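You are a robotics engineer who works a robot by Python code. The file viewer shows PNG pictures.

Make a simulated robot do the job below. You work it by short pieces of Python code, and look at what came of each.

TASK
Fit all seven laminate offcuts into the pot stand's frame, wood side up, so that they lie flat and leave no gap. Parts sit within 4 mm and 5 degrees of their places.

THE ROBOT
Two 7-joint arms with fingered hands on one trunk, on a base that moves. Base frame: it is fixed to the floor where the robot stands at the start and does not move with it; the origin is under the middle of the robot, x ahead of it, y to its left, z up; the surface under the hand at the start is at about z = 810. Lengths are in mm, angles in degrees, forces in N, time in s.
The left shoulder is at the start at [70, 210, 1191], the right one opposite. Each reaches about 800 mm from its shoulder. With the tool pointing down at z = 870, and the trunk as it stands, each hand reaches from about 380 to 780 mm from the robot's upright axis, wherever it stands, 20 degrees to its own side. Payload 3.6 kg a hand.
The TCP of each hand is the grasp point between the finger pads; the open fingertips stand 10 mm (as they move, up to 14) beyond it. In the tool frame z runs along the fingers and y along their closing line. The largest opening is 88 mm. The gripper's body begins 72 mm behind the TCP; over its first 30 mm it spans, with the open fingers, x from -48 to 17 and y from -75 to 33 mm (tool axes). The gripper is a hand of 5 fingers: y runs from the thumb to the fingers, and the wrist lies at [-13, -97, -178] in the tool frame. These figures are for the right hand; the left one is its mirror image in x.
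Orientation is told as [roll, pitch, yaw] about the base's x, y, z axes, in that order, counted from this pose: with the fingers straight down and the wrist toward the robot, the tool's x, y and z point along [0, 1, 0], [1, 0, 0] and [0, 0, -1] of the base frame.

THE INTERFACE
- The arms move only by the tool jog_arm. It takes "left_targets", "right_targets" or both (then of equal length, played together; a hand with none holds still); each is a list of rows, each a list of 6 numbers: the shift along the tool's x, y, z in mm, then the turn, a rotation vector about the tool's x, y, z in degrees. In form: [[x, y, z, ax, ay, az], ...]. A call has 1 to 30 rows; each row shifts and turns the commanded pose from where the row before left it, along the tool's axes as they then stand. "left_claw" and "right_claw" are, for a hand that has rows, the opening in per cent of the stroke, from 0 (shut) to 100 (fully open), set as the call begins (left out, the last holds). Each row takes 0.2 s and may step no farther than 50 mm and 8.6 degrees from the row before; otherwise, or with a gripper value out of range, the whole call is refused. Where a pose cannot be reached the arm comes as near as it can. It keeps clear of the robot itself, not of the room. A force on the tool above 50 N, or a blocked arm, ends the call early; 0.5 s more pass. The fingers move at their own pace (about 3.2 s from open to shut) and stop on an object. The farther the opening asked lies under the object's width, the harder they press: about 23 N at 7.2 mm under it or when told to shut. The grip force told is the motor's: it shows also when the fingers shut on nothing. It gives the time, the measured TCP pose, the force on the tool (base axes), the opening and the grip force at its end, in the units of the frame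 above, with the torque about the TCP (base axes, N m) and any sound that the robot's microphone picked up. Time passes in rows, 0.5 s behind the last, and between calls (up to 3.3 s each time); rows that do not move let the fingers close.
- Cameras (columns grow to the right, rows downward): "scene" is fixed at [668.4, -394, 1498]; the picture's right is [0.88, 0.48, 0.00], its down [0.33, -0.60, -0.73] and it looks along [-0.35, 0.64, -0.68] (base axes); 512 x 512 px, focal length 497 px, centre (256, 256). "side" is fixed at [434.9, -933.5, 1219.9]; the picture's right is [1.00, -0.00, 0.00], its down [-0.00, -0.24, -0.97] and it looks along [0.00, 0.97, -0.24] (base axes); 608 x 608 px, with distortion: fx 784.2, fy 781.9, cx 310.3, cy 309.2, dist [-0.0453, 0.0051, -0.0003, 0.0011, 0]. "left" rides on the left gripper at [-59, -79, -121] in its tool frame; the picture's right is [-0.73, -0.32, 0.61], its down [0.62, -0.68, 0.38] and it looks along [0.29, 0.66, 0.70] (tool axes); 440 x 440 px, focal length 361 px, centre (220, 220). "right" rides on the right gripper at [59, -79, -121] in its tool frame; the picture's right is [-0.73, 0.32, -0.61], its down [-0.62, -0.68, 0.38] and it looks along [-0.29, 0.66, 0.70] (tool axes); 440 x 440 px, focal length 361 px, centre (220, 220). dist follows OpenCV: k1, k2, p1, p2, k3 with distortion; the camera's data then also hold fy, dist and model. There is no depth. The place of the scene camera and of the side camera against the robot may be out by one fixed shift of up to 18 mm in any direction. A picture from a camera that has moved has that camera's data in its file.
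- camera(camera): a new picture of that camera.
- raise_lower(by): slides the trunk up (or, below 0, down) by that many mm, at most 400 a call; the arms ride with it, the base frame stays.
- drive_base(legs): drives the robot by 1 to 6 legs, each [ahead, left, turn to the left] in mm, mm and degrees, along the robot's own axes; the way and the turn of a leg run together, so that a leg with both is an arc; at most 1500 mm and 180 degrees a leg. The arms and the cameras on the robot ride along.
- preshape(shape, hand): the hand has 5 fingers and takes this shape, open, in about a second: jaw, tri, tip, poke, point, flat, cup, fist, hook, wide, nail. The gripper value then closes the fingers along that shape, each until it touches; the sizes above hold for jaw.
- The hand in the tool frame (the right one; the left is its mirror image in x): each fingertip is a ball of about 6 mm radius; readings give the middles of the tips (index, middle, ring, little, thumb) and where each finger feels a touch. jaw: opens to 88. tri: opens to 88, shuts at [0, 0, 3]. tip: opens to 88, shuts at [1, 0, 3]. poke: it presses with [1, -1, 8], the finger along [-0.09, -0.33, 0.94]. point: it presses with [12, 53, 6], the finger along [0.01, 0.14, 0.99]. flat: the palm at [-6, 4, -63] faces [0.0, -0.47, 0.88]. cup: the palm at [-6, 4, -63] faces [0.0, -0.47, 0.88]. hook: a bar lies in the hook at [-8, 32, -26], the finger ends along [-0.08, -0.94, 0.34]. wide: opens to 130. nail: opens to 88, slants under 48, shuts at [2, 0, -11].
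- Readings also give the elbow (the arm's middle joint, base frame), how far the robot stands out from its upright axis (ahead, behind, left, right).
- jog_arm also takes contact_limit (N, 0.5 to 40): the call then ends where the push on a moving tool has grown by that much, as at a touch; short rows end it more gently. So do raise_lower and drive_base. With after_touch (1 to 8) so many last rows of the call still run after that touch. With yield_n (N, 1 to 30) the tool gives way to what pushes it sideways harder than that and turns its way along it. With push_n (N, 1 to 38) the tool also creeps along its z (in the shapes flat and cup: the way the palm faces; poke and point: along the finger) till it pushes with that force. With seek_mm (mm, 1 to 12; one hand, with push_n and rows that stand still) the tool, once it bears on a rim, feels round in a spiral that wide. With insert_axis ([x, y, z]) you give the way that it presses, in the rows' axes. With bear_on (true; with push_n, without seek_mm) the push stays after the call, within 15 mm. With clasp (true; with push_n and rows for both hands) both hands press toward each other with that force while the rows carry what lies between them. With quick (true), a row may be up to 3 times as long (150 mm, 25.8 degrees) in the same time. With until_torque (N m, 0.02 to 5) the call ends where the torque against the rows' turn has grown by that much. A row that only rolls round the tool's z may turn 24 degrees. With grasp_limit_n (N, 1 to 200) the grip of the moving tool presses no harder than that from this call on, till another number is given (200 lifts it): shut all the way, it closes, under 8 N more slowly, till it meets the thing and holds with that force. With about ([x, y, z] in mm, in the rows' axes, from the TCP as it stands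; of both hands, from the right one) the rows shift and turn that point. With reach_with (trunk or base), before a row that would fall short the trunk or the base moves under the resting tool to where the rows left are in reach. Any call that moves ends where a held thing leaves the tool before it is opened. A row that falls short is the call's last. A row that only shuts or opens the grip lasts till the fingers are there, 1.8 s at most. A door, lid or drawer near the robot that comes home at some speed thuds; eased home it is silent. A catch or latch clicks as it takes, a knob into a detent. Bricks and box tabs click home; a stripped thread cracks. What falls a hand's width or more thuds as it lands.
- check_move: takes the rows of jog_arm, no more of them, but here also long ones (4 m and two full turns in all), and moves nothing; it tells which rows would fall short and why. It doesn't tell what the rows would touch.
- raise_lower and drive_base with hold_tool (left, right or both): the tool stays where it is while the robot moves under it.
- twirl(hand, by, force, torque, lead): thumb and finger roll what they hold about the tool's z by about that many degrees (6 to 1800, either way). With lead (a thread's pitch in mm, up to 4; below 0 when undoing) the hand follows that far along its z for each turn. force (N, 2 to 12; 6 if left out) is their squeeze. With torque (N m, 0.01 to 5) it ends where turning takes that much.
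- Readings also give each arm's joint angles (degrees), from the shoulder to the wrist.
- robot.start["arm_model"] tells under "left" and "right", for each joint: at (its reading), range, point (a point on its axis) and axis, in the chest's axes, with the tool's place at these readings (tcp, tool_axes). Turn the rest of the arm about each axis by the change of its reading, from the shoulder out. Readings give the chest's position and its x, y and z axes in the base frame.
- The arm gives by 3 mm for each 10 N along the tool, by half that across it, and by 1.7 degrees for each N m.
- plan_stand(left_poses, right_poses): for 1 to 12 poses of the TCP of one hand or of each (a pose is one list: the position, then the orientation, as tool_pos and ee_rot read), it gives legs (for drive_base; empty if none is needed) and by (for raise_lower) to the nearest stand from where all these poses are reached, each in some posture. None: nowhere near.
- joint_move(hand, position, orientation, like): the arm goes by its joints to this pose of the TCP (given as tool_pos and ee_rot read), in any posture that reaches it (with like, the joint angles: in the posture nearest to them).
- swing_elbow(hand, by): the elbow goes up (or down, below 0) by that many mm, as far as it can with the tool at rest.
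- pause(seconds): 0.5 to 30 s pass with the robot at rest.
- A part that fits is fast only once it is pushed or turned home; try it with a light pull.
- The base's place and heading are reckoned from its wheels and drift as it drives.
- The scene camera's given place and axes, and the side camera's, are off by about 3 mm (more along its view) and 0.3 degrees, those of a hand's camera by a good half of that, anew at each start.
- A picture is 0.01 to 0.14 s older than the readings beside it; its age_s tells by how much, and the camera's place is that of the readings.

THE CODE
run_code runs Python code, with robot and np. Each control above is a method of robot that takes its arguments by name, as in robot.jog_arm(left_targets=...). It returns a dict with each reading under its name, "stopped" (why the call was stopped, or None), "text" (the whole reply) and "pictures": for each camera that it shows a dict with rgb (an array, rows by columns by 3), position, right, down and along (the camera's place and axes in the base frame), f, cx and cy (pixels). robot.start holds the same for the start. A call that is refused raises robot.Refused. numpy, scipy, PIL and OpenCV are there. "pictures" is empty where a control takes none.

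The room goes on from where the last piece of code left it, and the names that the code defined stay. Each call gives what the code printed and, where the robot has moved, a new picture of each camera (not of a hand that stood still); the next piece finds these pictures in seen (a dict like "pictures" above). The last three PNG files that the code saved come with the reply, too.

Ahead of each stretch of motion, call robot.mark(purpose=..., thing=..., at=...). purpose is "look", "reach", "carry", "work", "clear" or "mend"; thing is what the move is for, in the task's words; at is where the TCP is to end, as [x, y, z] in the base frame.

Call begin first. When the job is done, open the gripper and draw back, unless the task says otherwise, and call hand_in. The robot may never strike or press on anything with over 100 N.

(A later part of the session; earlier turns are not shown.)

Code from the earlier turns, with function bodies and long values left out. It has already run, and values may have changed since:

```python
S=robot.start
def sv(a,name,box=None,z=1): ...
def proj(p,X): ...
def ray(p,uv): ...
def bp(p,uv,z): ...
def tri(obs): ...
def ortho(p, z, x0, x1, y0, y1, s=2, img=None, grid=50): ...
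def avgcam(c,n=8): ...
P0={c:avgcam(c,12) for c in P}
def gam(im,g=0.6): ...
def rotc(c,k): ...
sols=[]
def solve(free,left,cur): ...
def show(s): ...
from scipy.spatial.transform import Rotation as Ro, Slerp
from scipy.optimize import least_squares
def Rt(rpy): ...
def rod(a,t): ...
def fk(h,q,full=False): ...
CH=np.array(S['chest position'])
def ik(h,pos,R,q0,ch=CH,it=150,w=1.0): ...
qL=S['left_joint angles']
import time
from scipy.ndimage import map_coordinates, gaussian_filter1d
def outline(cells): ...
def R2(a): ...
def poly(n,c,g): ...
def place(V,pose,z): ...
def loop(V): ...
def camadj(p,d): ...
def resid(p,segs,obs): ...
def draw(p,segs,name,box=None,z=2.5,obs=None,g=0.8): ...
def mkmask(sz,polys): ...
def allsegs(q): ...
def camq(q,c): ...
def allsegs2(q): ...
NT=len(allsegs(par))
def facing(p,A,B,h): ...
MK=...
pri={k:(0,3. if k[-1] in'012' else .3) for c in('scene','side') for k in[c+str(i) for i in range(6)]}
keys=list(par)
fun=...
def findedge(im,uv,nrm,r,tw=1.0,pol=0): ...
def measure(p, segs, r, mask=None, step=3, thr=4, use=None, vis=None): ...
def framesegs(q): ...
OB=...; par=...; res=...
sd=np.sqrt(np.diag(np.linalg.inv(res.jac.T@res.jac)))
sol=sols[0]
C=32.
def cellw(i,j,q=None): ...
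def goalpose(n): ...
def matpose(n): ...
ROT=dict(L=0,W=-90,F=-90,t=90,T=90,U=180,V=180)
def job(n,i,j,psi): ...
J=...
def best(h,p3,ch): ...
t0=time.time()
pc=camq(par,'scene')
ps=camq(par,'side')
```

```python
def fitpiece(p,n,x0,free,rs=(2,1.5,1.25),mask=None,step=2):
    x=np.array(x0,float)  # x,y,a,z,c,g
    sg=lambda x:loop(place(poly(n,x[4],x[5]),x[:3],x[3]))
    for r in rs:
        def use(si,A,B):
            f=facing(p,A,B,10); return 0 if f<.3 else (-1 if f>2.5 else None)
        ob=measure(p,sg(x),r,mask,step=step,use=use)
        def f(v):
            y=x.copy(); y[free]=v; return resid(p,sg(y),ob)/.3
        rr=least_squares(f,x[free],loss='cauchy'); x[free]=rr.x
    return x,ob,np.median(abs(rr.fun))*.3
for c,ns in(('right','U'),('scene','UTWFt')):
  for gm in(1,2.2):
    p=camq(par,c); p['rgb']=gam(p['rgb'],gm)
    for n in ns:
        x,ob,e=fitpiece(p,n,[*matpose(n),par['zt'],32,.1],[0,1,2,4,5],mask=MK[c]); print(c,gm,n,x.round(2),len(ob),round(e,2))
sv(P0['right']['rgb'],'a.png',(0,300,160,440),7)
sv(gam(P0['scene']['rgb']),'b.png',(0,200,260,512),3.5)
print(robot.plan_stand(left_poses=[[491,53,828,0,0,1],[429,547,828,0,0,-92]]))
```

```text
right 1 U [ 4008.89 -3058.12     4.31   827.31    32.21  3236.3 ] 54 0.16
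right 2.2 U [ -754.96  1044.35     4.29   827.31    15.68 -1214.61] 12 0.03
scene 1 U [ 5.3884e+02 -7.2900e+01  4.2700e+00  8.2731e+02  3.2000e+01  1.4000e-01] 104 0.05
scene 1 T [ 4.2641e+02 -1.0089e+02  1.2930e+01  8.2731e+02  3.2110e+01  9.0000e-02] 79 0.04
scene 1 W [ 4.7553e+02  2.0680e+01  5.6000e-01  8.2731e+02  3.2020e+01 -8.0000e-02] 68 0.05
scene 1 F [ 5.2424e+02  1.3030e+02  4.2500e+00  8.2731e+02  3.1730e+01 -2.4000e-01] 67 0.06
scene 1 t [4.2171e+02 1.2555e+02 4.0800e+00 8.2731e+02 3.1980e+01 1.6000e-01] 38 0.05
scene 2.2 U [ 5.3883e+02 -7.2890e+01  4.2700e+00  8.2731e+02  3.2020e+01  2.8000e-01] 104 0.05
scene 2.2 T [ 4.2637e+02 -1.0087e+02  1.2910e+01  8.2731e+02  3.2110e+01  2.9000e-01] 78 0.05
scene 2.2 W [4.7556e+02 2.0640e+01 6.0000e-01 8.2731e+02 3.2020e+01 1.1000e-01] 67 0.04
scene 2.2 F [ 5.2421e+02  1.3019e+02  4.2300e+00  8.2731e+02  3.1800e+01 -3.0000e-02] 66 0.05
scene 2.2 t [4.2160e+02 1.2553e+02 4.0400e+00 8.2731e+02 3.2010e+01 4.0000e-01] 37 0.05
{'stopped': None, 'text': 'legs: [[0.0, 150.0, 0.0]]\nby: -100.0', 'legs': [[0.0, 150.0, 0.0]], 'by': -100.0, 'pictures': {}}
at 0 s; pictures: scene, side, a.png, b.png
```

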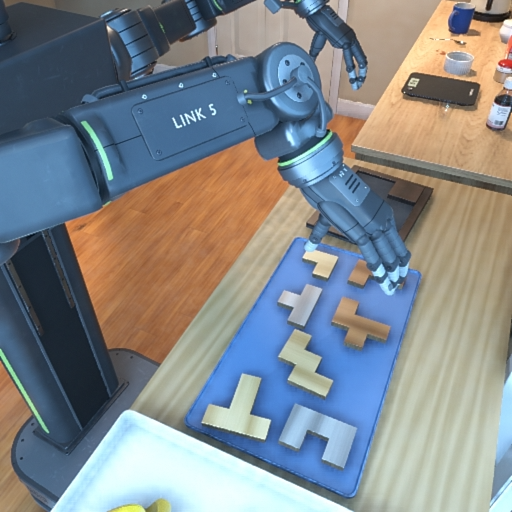

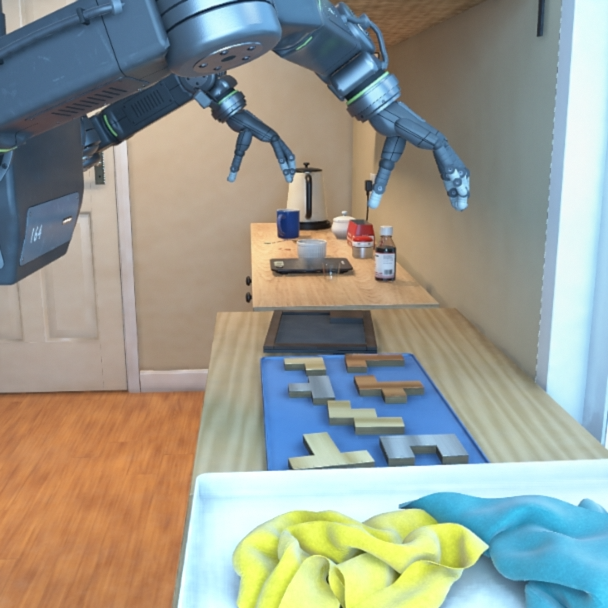

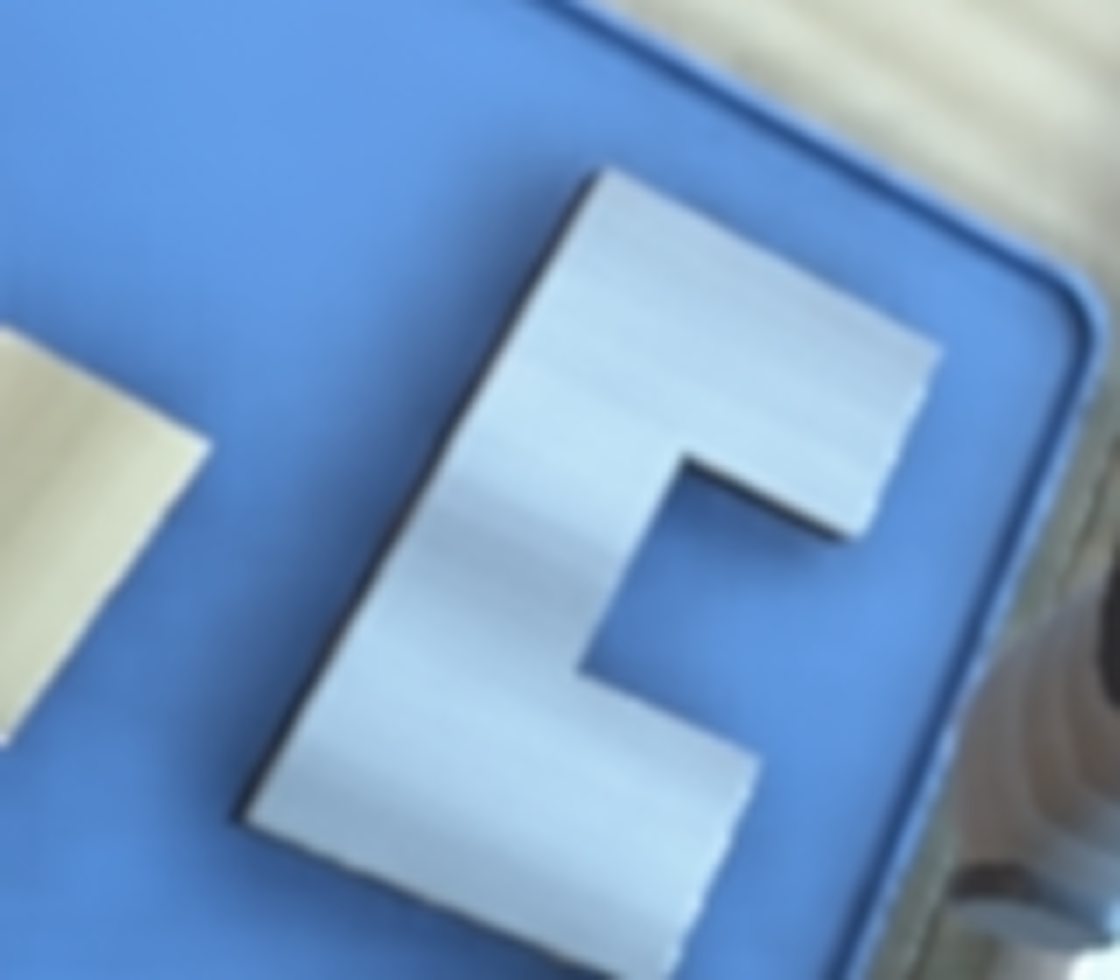

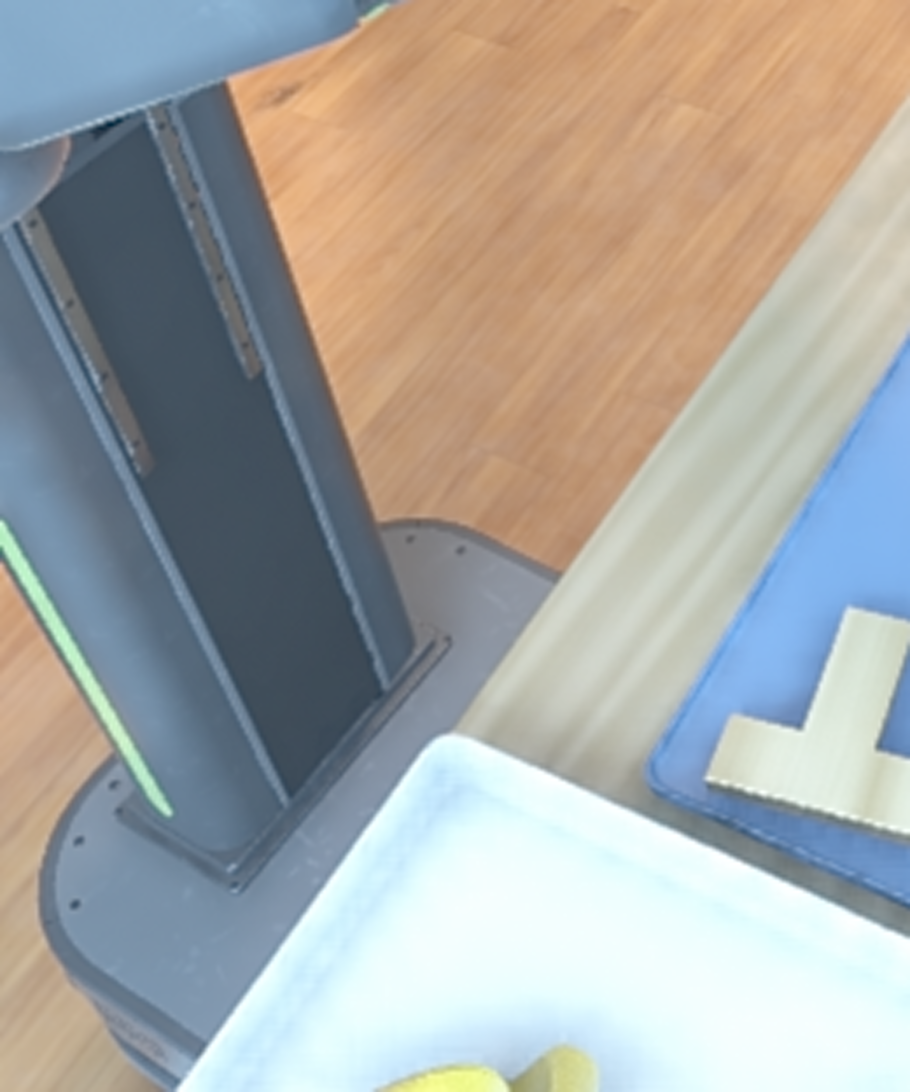

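```python
ST=dict(S)
def upd(r):
    ST.update({k:v for k,v in r.items() if k!='pictures'}); return r
def cur(h='left'): return np.array(ST[h+'_tool_pos'],float),Rt(ST[h+'_ee_rot'])
def mkrows(p0,Ra,wps,Rb,vmax=42,wmax=8.0,rspan=(0,1),nmin=2,ramp=2.5,rend=None):
    pts=np.array([p0]+[np.array(w,float) for w in wps])
    for _ in range(4):
        if len(pts)<3: break
        n=[pts[0]]
        for k in range(len(pts)-1):
            if k>0: n.append(.75*pts[k]+.25*pts[k+1])
            if k<len(pts)-2: n.append(.25*pts[k]+.75*pts[k+1])
        pts=np.array(n+[pts[-1]])
    d=np.r_[0,np.cumsum(np.linalg.norm(np.diff(pts,axis=0),axis=1)+1e-9)]; u=np.linspace(0,1,1001)
    Pp=np.stack([np.interp(u*d[-1],d,pts[:,k]) for k in range(3)],1)
    rv=Ro.from_matrix(Rb@Ra.T).as_rotvec()
    if np.linalg.norm(rv)>2.6 and rv[2]*TURN<0: rv=rv*(1-2*np.pi/np.linalg.norm(rv))
    f=np.clip((u-rspan[0])/(rspan[1]-rspan[0]),0,1); ang=np.degrees(np.linalg.norm(rv))
    cost=np.r_[0,np.cumsum(np.maximum(d[-1]/1000/vmax,np.diff(f)*ang/wmax))]
    rend=rend or ramp
    N=max(nmin,int(np.ceil(cost[-1]+(ramp+rend)/2-1)))
    while True:
        k=np.arange(N); w=np.minimum(1,np.minimum((k+1)/ramp,(N-k)/rend))
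        if cost[-1]*w.max()/w.sum()<=1.02: break
        N+=1
    tt=np.r_[0,np.cumsum(w)]/w.sum()*cost[-1]; uu=np.interp(tt,cost,u)
    ps=np.stack([np.interp(uu,u,Pp[:,k]) for k in range(3)],1)
    Rs=[Ro.from_rotvec(rv*np.interp(a,u,f)).as_matrix()@Ra for a in uu]
    return [[float(x) for x in np.r_[Rs[k].T@(ps[k+1]-ps[k]),np.degrees(Ro.from_matrix(Rs[k].T@Rs[k+1]).as_rotvec())]] for k in range(N)]
TURN=1
def rep(r,h='left'):
    print('t',r.get('t'),'stopped:',r['stopped'])
    print({k[len(h)+1:]:v for k,v in r.items() if k.startswith(h+'_')}, 'chest',r.get('chest position'),{k:v for k,v in r.items() if k not in S and not k.startswith(('left_','right_'))})
pl,Rl=cur('left'); pr,Rr=cur('right')
rowsR=mkrows(pr,Rr,[(470,-260,1090),(330,-390,1030)],Rt([0,0,0]))
pk,pc_=job(*J['Vy'])
hov=np.array([pk[0],pk[1],880.])
rowsL=mkrows(pl,Rl,[(430,330,1000),hov],Rt([0,0,pk[2]]))
print(len(rowsR),len(rowsL))
n=max(len(rowsR),len(rowsL)); Z=[0.]*6
rowsR+= [Z]*(n-len(rowsR)); rowsL=[Z]*(n-len(rowsL))+rowsL
print(robot.check_move(left_targets=rowsL,right_targets=rowsR)['text'])
def chk(poses,dz=0,dy=0,dx=0):
    p,R=cur(); rows=[]
    for q in poses:
        p2=np.array([q[0]-dx,q[1]-dy,q[2]-dz]); Rn=Rt([0,0,q[3]])
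        rows.append([float(x) for x in np.r_[R.T@(p2-p),np.degrees(Ro.from_matrix(R.T@Rn).as_rotvec())]]); p,R=p2,Rn
    return robot.check_move(left_targets=rows)['text']
for dz in(60,100,130,160):
    print(dz,chk([(443,270,880,-85),(443,270,826,-85),(465,340,880,0),(488,416,860,88),(488,416,830,88),(520,200,890,0),(568,-38,870,-86),(568,-38,826,-86),(500,200,890,0),(424,403,860,88),(424,403,830,88)],dz))
```

```text
13 13
every row is in reach
left fingertips at the last pose, as now bent (base frame): [[441.0, 220.0, 878.0], [455.0, 220.0, 877.0], [469.0, 221.0, 880.0], [482.0, 224.0, 896.0], [438.0, 319.0, 879.0]]
right fingertips at the last pose, as now bent (base frame): [[378.0, -387.0, 1029.0], [379.0, -401.0, 1028.0], [379.0, -415.0, 1031.0], [377.0, -428.0, 1047.0], [279.0, -392.0, 1030.0]]
60 left hand would fall short: row 1, 2, 3, 4, 5, 6, 7, 8, 9, 10, 11 (row 1: joint 1, 5 at its end (1 is at the shoulder); short by 27.0 mm and 7.0 degrees; another posture of the arm reaches the last pose; with reach_with the robot looks for a place from which the rows are in reach)
left fingertips at the last pose, as now bent (base frame): [[431.0, 451.0, 768.0], [417.0, 452.0, 767.0], [403.0, 453.0, 770.0], [390.0, 451.0, 786.0], [422.0, 352.0, 769.0]]
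100 left hand would fall short: row 1, 2, 3, 4, 5, 6, 7, 8, 9, 10, 11 (row 1: joint 1, 5 at its end (1 is at the shoulder); short by 61.0 mm and 14.0 degrees; another posture of the arm reaches the last pose; with reach_with the robot looks for a place from which the rows are in reach)
left fingertips at the last pose, as now bent (base frame): [[431.0, 451.0, 728.0], [417.0, 453.0, 727.0], [403.0, 453.0, 730.0], [390.0, 452.0, 746.0], [422.0, 352.0, 729.0]]
130 left hand would fall short: row 1, 2, 3, 4, 5, 6, 7, 8, 9, 10, 11 (row 1: joint 1, 5 at its end (1 is at the shoulder); short by 85.0 mm and 18.0 degrees; another posture of the arm reaches the last pose; with reach_with the robot looks for a place from which the rows are in reach)
left fingertips at the last pose, as now bent (base frame): [[431.0, 451.0, 698.0], [417.0, 453.0, 697.0], [403.0, 453.0, 700.0], [390.0, 451.0, 716.0], [422.0, 352.0, 699.0]]
160 left hand would fall short: row 1, 2, 3, 4, 5, 6, 7, 8, 9, 10, 11 (row 1: joint 1, 5 at its end (1 is at the shoulder); short by 112.0 mm and 22.0 degrees; another posture of the arm reaches the last pose; with reach_with the robot looks for a place from which the rows are in reach)
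left fingertips at the last pose, as now bent (base frame): [[431.0, 451.0, 668.0], [417.0, 453.0, 667.0], [403.0, 453.0, 670.0], [390.0, 452.0, 686.0], [422.0, 352.0, 669.0]]
at 0 s; pictures: scene, side
```

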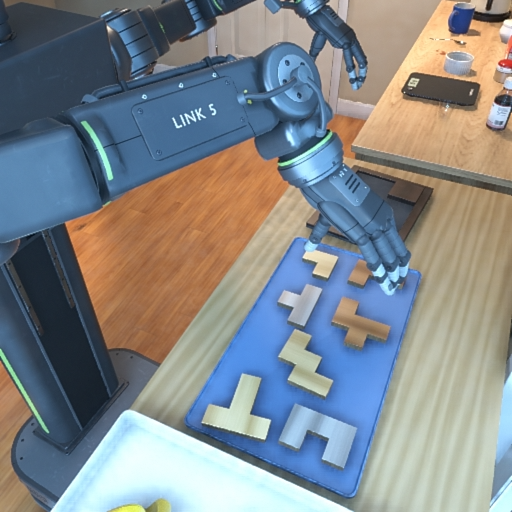

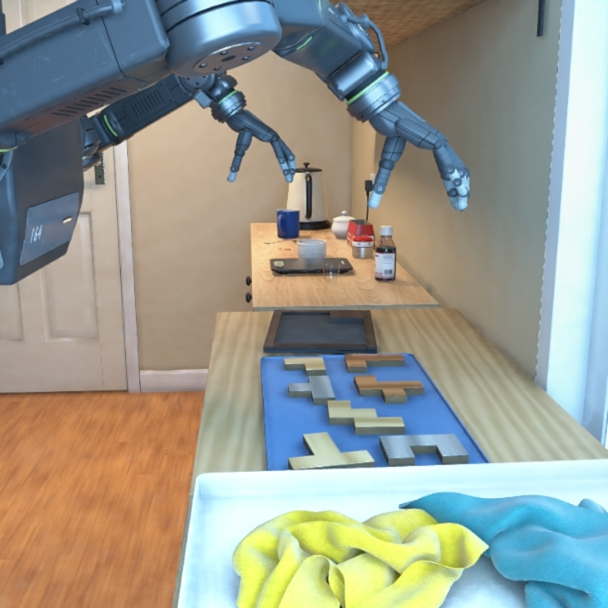

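```python
np.set_printoptions(suppress=True,linewidth=170)
def simpath(poses,q,ch,n=4):
    for a,b in zip(poses[:-1],poses[1:]):
        for t in np.linspace(0,1,n+1)[(0 if a is poses[0] else 1):]:
            x=np.array(a)*(1-t)+np.array(b)*t
            q,e,mg=ik('left',x[:3],Rt([0,0,x[3]]),q,ch,it=50)
            print(x.round(),q.round(),round(e,3),round(mg),'elbow',(fk('left',q,True)[2][3]+ch).round())
    return q
simpath([(443,270,880,-85),(465,340,880,0),(488,416,830,88)],[20,60,0,90,0,-40,0],CH+[0,0,130])
print()
simpath([(568,-38,826,-86),(500,200,880,0),(424,403,830,88)],[20,60,0,90,0,-40,0],CH+[0,0,100])
print()
simpath([(348,442,1108,0),(443,270,880,-85)],qL,CH,8)
print(ik('left',(443,270,880),Rt([0,0,-85]),[20,60,0,90,0,-40,0],CH))
```

```text
[443. 270. 880. -85.] [ 30.  54. -51.  83.  98. -60. -79.] 0.0 21 elbow [ 184.  447. 1159.]
[448. 288. 880. -64.] [ 27.  61. -54.  89.  96. -43. -59.] 0.0 38 elbow [ 165.  467. 1178.]
[454. 305. 880. -42.] [ 26.  65. -57.  95.  80. -30. -26.] 0.0 49 elbow [ 151.  479. 1192.]
[460. 322. 880. -21.] [ 19.  66. -52.  99.  48. -30.  18.] 0.0 45 elbow [ 137.  481. 1189.]
[465. 340. 880.   0.] [ 12.  62. -43. 102.  27. -42.  48.] 0.0 39 elbow [ 126.  474. 1170.]
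[471. 359. 868.  22.] [ 11.  57. -41. 100.  16. -55.  69.] 0.0 26 elbow [ 130.  457. 1145.]
[476. 378. 855.  44.] [ 17.  52. -45.  94.  12. -68.  88.] 0.0 13 elbow [ 151.  441. 1132.]
[482. 397. 842.  66.] [ 31.  51. -62.  85.  19. -77. 110.] 0.0 4 elbow [ 195.  432. 1146.]
[488. 416. 830.  88.] [  59.   46. -102.   71.   45.  -74.  135.] 0.0 7 elbow [ 267.  412. 1195.]

[568. -38. 826. -86.] [ 54.  -6. -56.  21.  83. -56. -80.] 0.0 17 elbow [ 326.  153. 1129.]
[551.  22. 840. -64.] [ 47.  19. -67.  65.  70. -45. -32.] 0.0 36 elbow [ 297.  286. 1095.]
[534.  81. 853. -43.] [ 43.  32. -69.  85.  48. -43.   7.] 0.0 38 elbow [ 265.  353. 1099.]
[517. 140. 866. -22.] [ 38.  41. -65.  98.  29. -51.  38.] 0.0 30 elbow [ 232.  394. 1103.]
[500. 200. 880.   0.] [ 36.  49. -66. 106.  20. -61.  64.] 0.0 20 elbow [ 212.  425. 1120.]
[481. 251. 868.  22.] [ 38.  53. -73. 108.  15. -70.  88.] 0.0 11 elbow [ 207.  439. 1135.]
[462. 302. 855.  44.] [ 52.  56. -93. 106.  21. -77. 115.] 0.0 4 elbow [ 226.  448. 1171.]
[443. 352. 842.  66.] [  72.   53. -120.  101.   36.  -76.  140.] 0.0 5 elbow [ 261.  442. 1216.]
[424. 403. 830.  88.] [  75.   53. -126.   94.   49.  -75.  152.] 0.0 6 elbow [ 263.  442. 1223.]

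[ 348.  442. 1108.    0.] [-61.  69.  89. 127.  87. -81.  16.] 0.016 0 elbow [  -3.  507. 1150.]
[ 360.  420. 1080.  -11.] [-52.  69.  76. 128.  88. -78.   7.] 0.0 3 elbow [   8.  507. 1133.]
[ 372.  399. 1051.  -21.] [-48.  70.  65. 127.  89. -74.  -2.] 0.0 7 elbow [  19.  508. 1127.]
[ 384.  378. 1022.  -32.] [-43.  72.  54. 125.  92. -69. -12.] 0.0 12 elbow [  34.  510. 1127.]
[396. 356. 994. -42.] [-38.  76.  41. 122.  96. -64. -22.] 0.0 17 elbow [  54.  513. 1134.]
[407. 334. 966. -53.] [-29.  84.  23. 118. 103. -55. -35.] 0.0 26 elbow [  84.  517. 1160.]
[419. 313. 937. -64.] [-37. 105.  14. 113. 127. -37. -58.] 0.0 29 elbow [ 144.  506. 1242.]
[431. 292. 908. -74.] [-54. 114.  23. 107. 142. -35. -77.] 0.0 12 elbow [ 196.  486. 1251.]
[443. 270. 880. -85.] [-65. 123.  29. 100. 151. -37. -93.] 0.0 1 elbow [ 242.  462. 1244.]
(array([-64.89836197, 122.57563934,  28.77717563, 100.121064  , 151.37547083, -37.33213068, -92.58444695]), np.float64(1.5833563417738814e-15), np.float64(1.101638026320856))
at 0 s; pictures: none, as the robot has not moved
```

```python
robot.mark(purpose='clear',thing='right hand, away from the laminate offcuts',at=[330,-390,1030])
rowsR=mkrows(pr,Rr,[(470,-260,1090),(330,-390,1030)],Rt([0,0,0]))
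r=upd(robot.jog_arm(right_targets=rowsR)); rep(r,'right')
assert not r['stopped']
hov=[float(pk[0]),float(pk[1]),875.]
robot.mark(purpose='reach',thing='small corner laminate offcut',at=hov)
r=upd(robot.raise_lower(by=1191+115-r['chest position'][2])); print(r['stopped'])
r=upd(robot.preshape(shape='tri',hand='left')); rep(r)
P1={c:avgcam(c,8) for c in('left','scene','side')}; ST1=dict(ST)
r=upd(robot.joint_move(hand='left',position=hov,orientation=[0,0,float(pk[2])],like=[30,56,-51,85,98,-60,-79])); rep(r)
```

```text
t 3.2 stopped: None
{'tool_pos': [330.9, -390.4, 1030.7], 'ee_rot': [0.0, -0.1, 0.0], 'ft_force': [0.4, -0.8, 1.0], 'moment': [0.01, 0.02, 0.0], 'opening': 87.7, 'gripper_force': 0.1, 'shape': 'jaw', 'fingertips': [[5.6, 49.2, 2.8], [-8.6, 50.5, 2.9], [-22.6, 49.6, -0.7], [-37.0, 48.2, -16.4], [0.1, -49.9, 0.6]], 'joint angles': [110.4, 117.7, -99.6, 141.5, 75.2, -68.8, 25.9], 'elbow': [-37.0, -496.3, 1143.9]} chest [0.9, 1.2, 1189.8] {"right joints allow a turn about the tool's z of": [0.0, -80.0]}
None
t 6.1 stopped: None
{'tool_pos': [349.1, 440.9, 1223.4], 'ee_rot': [-0.1, 0.1, 0.0], 'ft_force': [0.7, -0.9, 0.2], 'moment': [-0.01, 0.0, -0.01], 'opening': 86.2, 'gripper_force': 0.2, 'shape': 'tri', 'fingertips': [[-6.4, 49.2, 1.7], [7.3, 50.7, 3.4], [21.4, -5.7, -43.3], [30.5, -7.5, -46.3], [-0.2, -50.0, 0.9]], 'joint angles': [-64.3, 69.0, 91.9, 127.2, 88.1, -80.7, 16.4], 'elbow': [-4.0, 505.7, 1269.4]} chest [0.5, -0.5, 1304.8] {}
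left noise 8.377243114025429
scene noise 0.6930332539874948
side noise 0.6787364142425992
t 9.9 stopped: None
{'tool_pos': [443.9, 268.9, 874.1], 'ee_rot': [-0.1, -0.1, -85.2], 'ft_force': [-0.8, -0.2, -0.4], 'moment': [0.04, 0.0, 0.01], 'opening': 86.2, 'gripper_force': 0.0, 'shape': 'tri', 'fingertips': [[-6.4, 49.2, 1.7], [7.3, 50.7, 3.4], [21.5, -6.2, -46.6], [29.2, -6.7, -51.6], [-0.2, -50.0, 0.9]], 'joint angles': [28.8, 54.6, -48.9, 84.8, 97.5, -61.7, -77.9], 'elbow': [181.0, 446.3, 1145.3]} chest [2.2, -1.8, 1306.1] {}
at 10 s; pictures: scene, right, left, side
```

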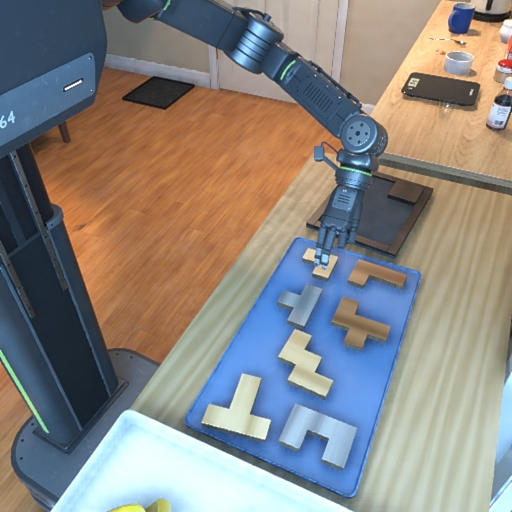

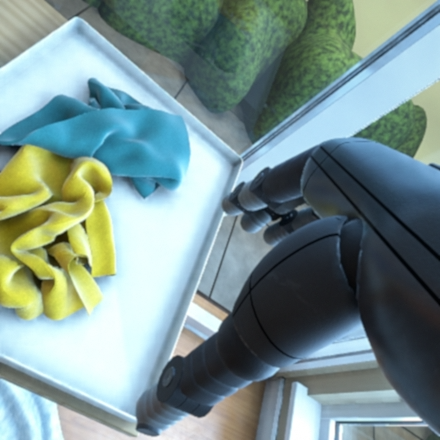

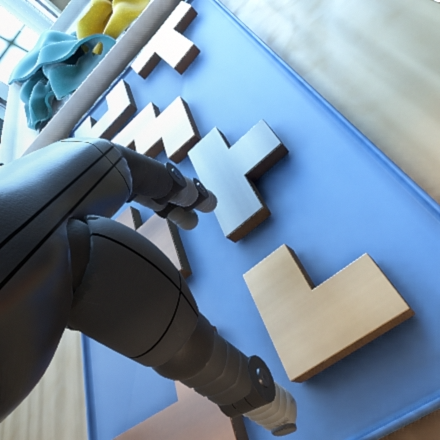

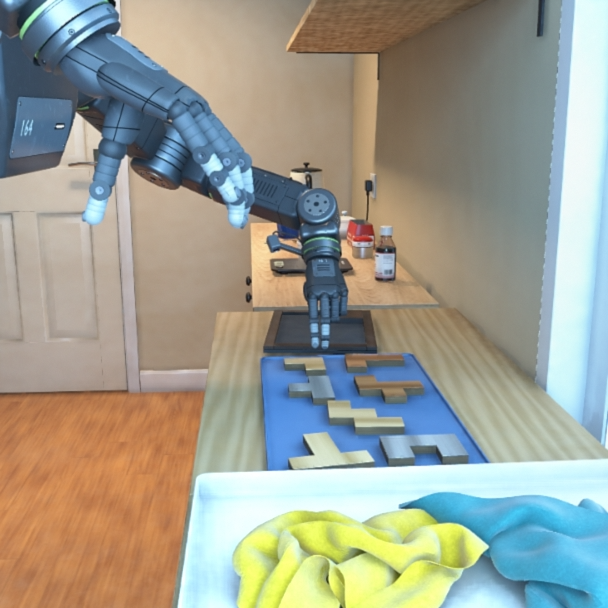

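```python
P2=avgcam('left',8); ST2=dict(ST)
def handcam(p,d,e=None):
    # d: offset in the camera's own axes; e: pose noise of this reading (base axes)
    M=np.array([p['right'],p['down'],p['along']]).T
    v=np.r_[M@np.array(d[:3]),M@np.array(d[3:6])]
    return camadj(p,v if e is None else v+e)
def lin(p,g=1.6):
    q=dict(p); q['rgb']=gam(p['rgb'],g); return q
V_={'scene':P1['scene'],'side':P1['side'],'l0':P0['left'],'l1':P1['left'],'l2':P2}
MK2={'scene':None,'side':MK['side'],'l0':MK['left'],'l1':MK['left'],'l2':mkmask(440,[[(0,130),(120,130),(220,190),(218,215),(195,235),(180,235),(205,310),(270,355),(303,400),(303,440),(0,440)],[(0,0),(190,0),(70,140),(0,140)]])}
q0={k:v for k,v in par.items() if not k.startswith(('left','right'))}
pri2={k:v for k,v in pri.items() if not k.startswith(('left','right'))}
for k in range(6):
    q0['he%d'%k]=0.; pri2['he%d'%k]=(0,1.6 if k<3 else .2)
    for v in('l0','l1','l2'): q0[v+'_%d'%k]=0.; pri2[v+'_%d'%k]=(0,.3 if k<3 else .06)
def camv(q,v):
    if v in('scene','side'):
        d=np.array([q[v+str(k)] for k in range(6)]); d[:3]+=[q['sx'],q['sy'],q['sz']]; return camadj(V_[v],d)
    return handcam(V_[v],[q['he%d'%k] for k in range(6)],np.array([q[v+'_%d'%k] for k in range(6)]))
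draw(camv(q0,'l2'),allsegs(q0),'a.png'); draw(camv(q0,'l1'),allsegs(q0),'b.png'); draw(camv(q0,'scene'),allsegs(q0),'c.png',(290,150,450,300),7)
```

```text
left noise 6.011954343967729
at 10 s; pictures: a.png, b.png, c.png
```

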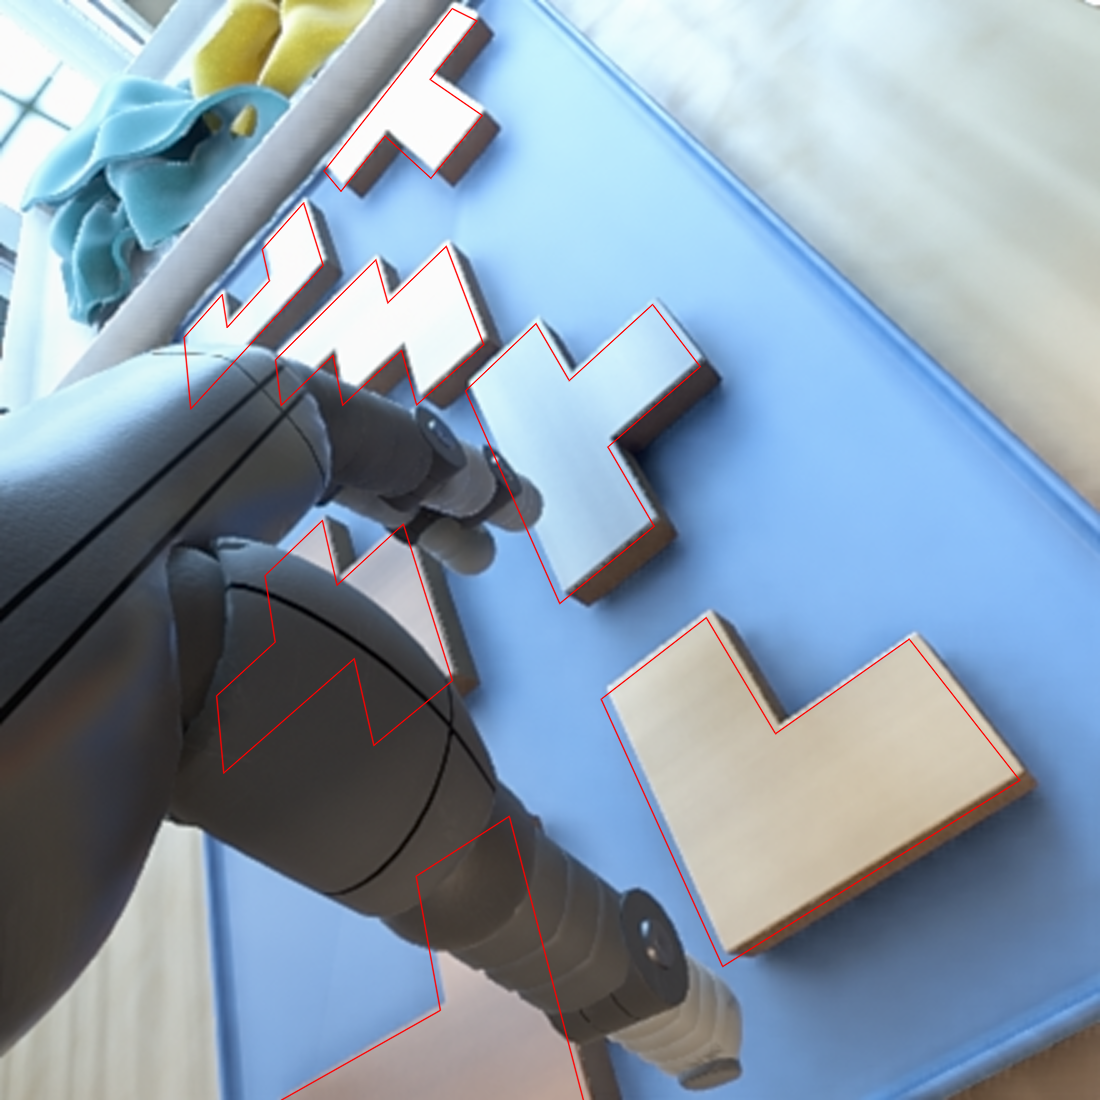

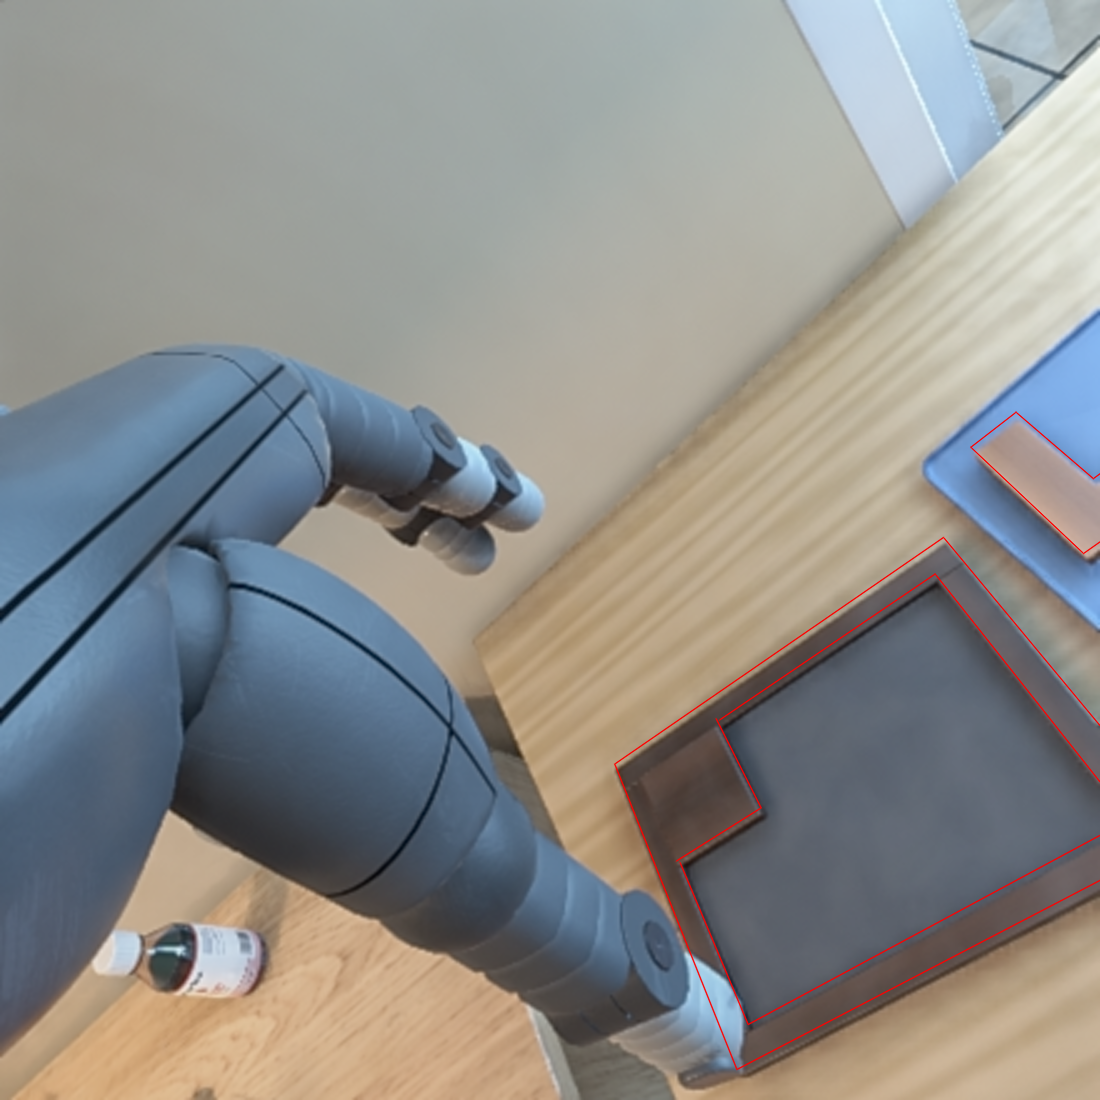

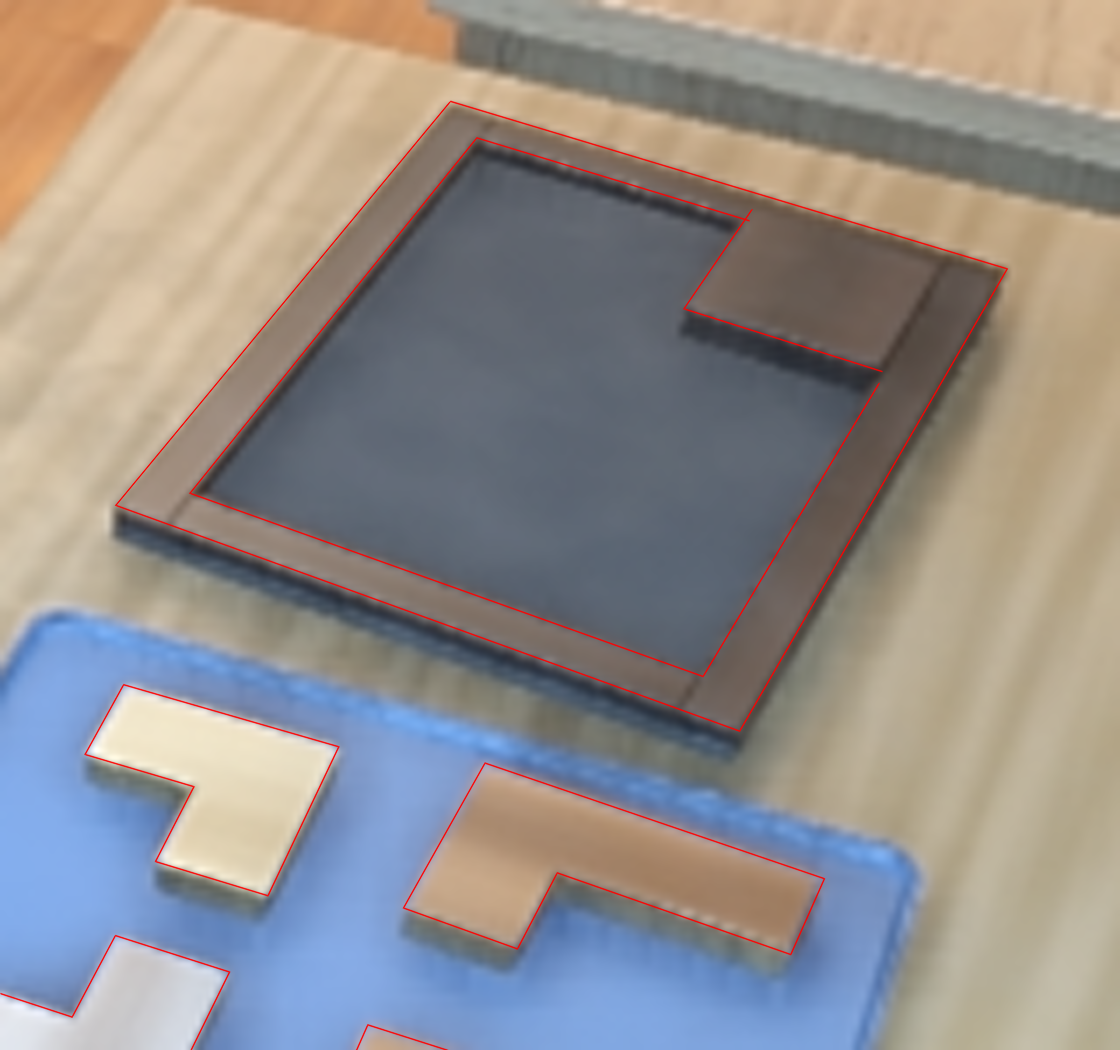

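```python
def usefor(p):
    def use(si,A,B):
        f=facing(p,A,B,5 if si%NT<4 else 10)
        if 4<=si%NT<8:
            if si>=NT: return None
            return 1 if f==0 else (-1 if f>3.5 else None)
        if si>=NT: return (0 if si%NT>9 else 1) if f>4.5 else None
        return 0 if f<.3 else (-1 if f>2.2 else None)
    return use
keys2=list(q0); q=dict(q0)
for it,r in enumerate((5,2.5,1.5,1.25)):
    sg=allsegs2(q); OB={}
    for v in V_:
        p=camv(q,v)
        if it==0 and v in('l0','l1'): p=camadj(V_[v],np.array([par['left%d'%k] for k in range(6)]))
        OB[v]=measure(lin(p,1.0),sg if it else sg[:NT],r if v=='l2' else min(r,1.5),MK2[v],use=usefor(p))
    def fun2(x):
        q=dict(zip(keys2,x)); sg=allsegs2(q)
        rs=np.concatenate([resid(camv(q,v),sg,OB[v])/(1.0 if v=='side' else .5) for v in V_])
        rs=np.sign(rs)*np.sqrt(np.log1p(rs**2))
        return np.r_[rs,[(q[k]-m)/s for k,(m,s) in pri2.items()]]
    res=least_squares(fun2,[q[k] for k in keys2],max_nfev=25)
    q=dict(zip(keys2,res.x))
    print(r,{v:(len(OB[v]),round(float(np.median(abs(resid(camv(q,v),allsegs2(q),OB[v])))),2)) for v in V_})
sd=np.sqrt(np.diag(np.linalg.inv(res.jac.T@res.jac)))
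print(', '.join(f'{k}={v:.2f}({s:.2f})' for (k,v),s in zip(q.items(),sd)))
draw(camv(q,'l2'),allsegs(q),'a.png',(160,80,440,400),4,OB['l2'])
sv(P2['rgb'],'b.png',(235,235,425,390),6)
print(chk([(443,270,826,-85),(443,270,870,-85),(465,340,880,0),(488,416,860,88),(488,416,830,88),(488,416,860,88),(520,200,890,0),(568,-38,870,-86),(568,-38,826,-86),(568,-38,870,-86),(500,200,890,0),(424,403,860,88),(424,403,830,88)]))
```

```text
5 {'scene': (428, 0.11), 'side': (405, 0.22), 'l0': (277, 0.08), 'l1': (195, 0.09), 'l2': (345, 0.11)}
2.5 {'scene': (428, 0.11), 'side': (496, 0.22), 'l0': (276, 0.08), 'l1': (218, 0.1), 'l2': (463, 0.11)}
1.5 {'scene': (428, 0.12), 'side': (501, 0.22), 'l0': (276, 0.07), 'l1': (218, 0.1), 'l2': (457, 0.11)}
1.25 {'scene': (428, 0.11), 'side': (510, 0.22), 'l0': (276, 0.08), 'l1': (218, 0.1), 'l2': (457, 0.11)}
c=32.00(0.10), g=0.25(0.05), zt=827.59(1.61), h=11.54(0.09), fx=388.29(0.63), fy=403.24(0.73), fa=-2.02(0.15), fw=162.10(0.34), fl=226.77(0.47), rw=16.37(0.10), zr=825.96(1.62), zb=830.63(1.67), bw=65.54(0.33), ztab=812.00(6.00), Vx=409.32(0.63), Vy=251.19(0.60), Va=4.28(0.15), Lx=506.74(0.76), Ly=267.80(0.78), La=1.08(0.33), tx=418.74(0.77), ty=124.97(0.78), ta=4.30(0.17), Fx=520.70(0.90), Fy=129.69(0.91), Fa=4.25(0.37), Wx=472.29(0.97), Wy=20.49(1.01), Wa=0.62(0.22), Tx=423.26(1.18), Ty=-100.47(1.22), Ta=12.88(0.23), Ux=535.65(1.19), Uy=-72.56(1.24), Ua=4.17(0.25), scene0=-1.23(2.29), scene1=-3.06(2.36), scene2=-1.08(2.34), scene3=0.02(0.07), scene4=0.20(0.12), scene5=0.10(0.14), side0=0.19(2.33), side1=3.21(2.43), side2=0.63(2.33), side3=-0.20(0.05), side4=-0.06(0.08), side5=-0.23(0.14), sx=-11.53(3.25), sy=1.71(3.24), sz=-4.96(2.91), zf=818.87(1.73), he0=0.78(1.05), l0_0=-0.07(0.27), l1_0=0.08(0.27), l2_0=0.00(0.30), he1=-0.00(0.82),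 l0_1=0.09(0.28), l1_1=-0.12(0.28), l2_1=0.03(0.30), he2=-0.72(1.12), l0_2=0.30(0.26), l1_2=-0.12(0.28), l2_2=-0.18(0.29), he3=-0.03(0.10), l0_3=0.05(0.05), l1_3=-0.05(0.04), l2_3=0.07(0.05), he4=0.01(0.08), l0_4=-0.06(0.05), l1_4=-0.01(0.04), l2_4=0.01(0.05), he5=-0.17(0.11), l0_5=0.02(0.05), l1_5=-0.02(0.05), l2_5=0.01(0.05)
left hand would fall short: row 9 (row 9: the arm is stretched; short by 8.0 mm and 0.0 degrees; another posture of the arm reaches the last pose; with reach_with the robot looks for a place from which the rows are in reach)
left fingertips at the last pose, as now bent (base frame): [[432.0, 453.0, 829.0], [418.0, 454.0, 828.0], [402.0, 399.0, 878.0], [393.0, 398.0, 883.0], [421.0, 354.0, 830.0]]
at 10 s; pictures: scene, side, a.png, b.png
```

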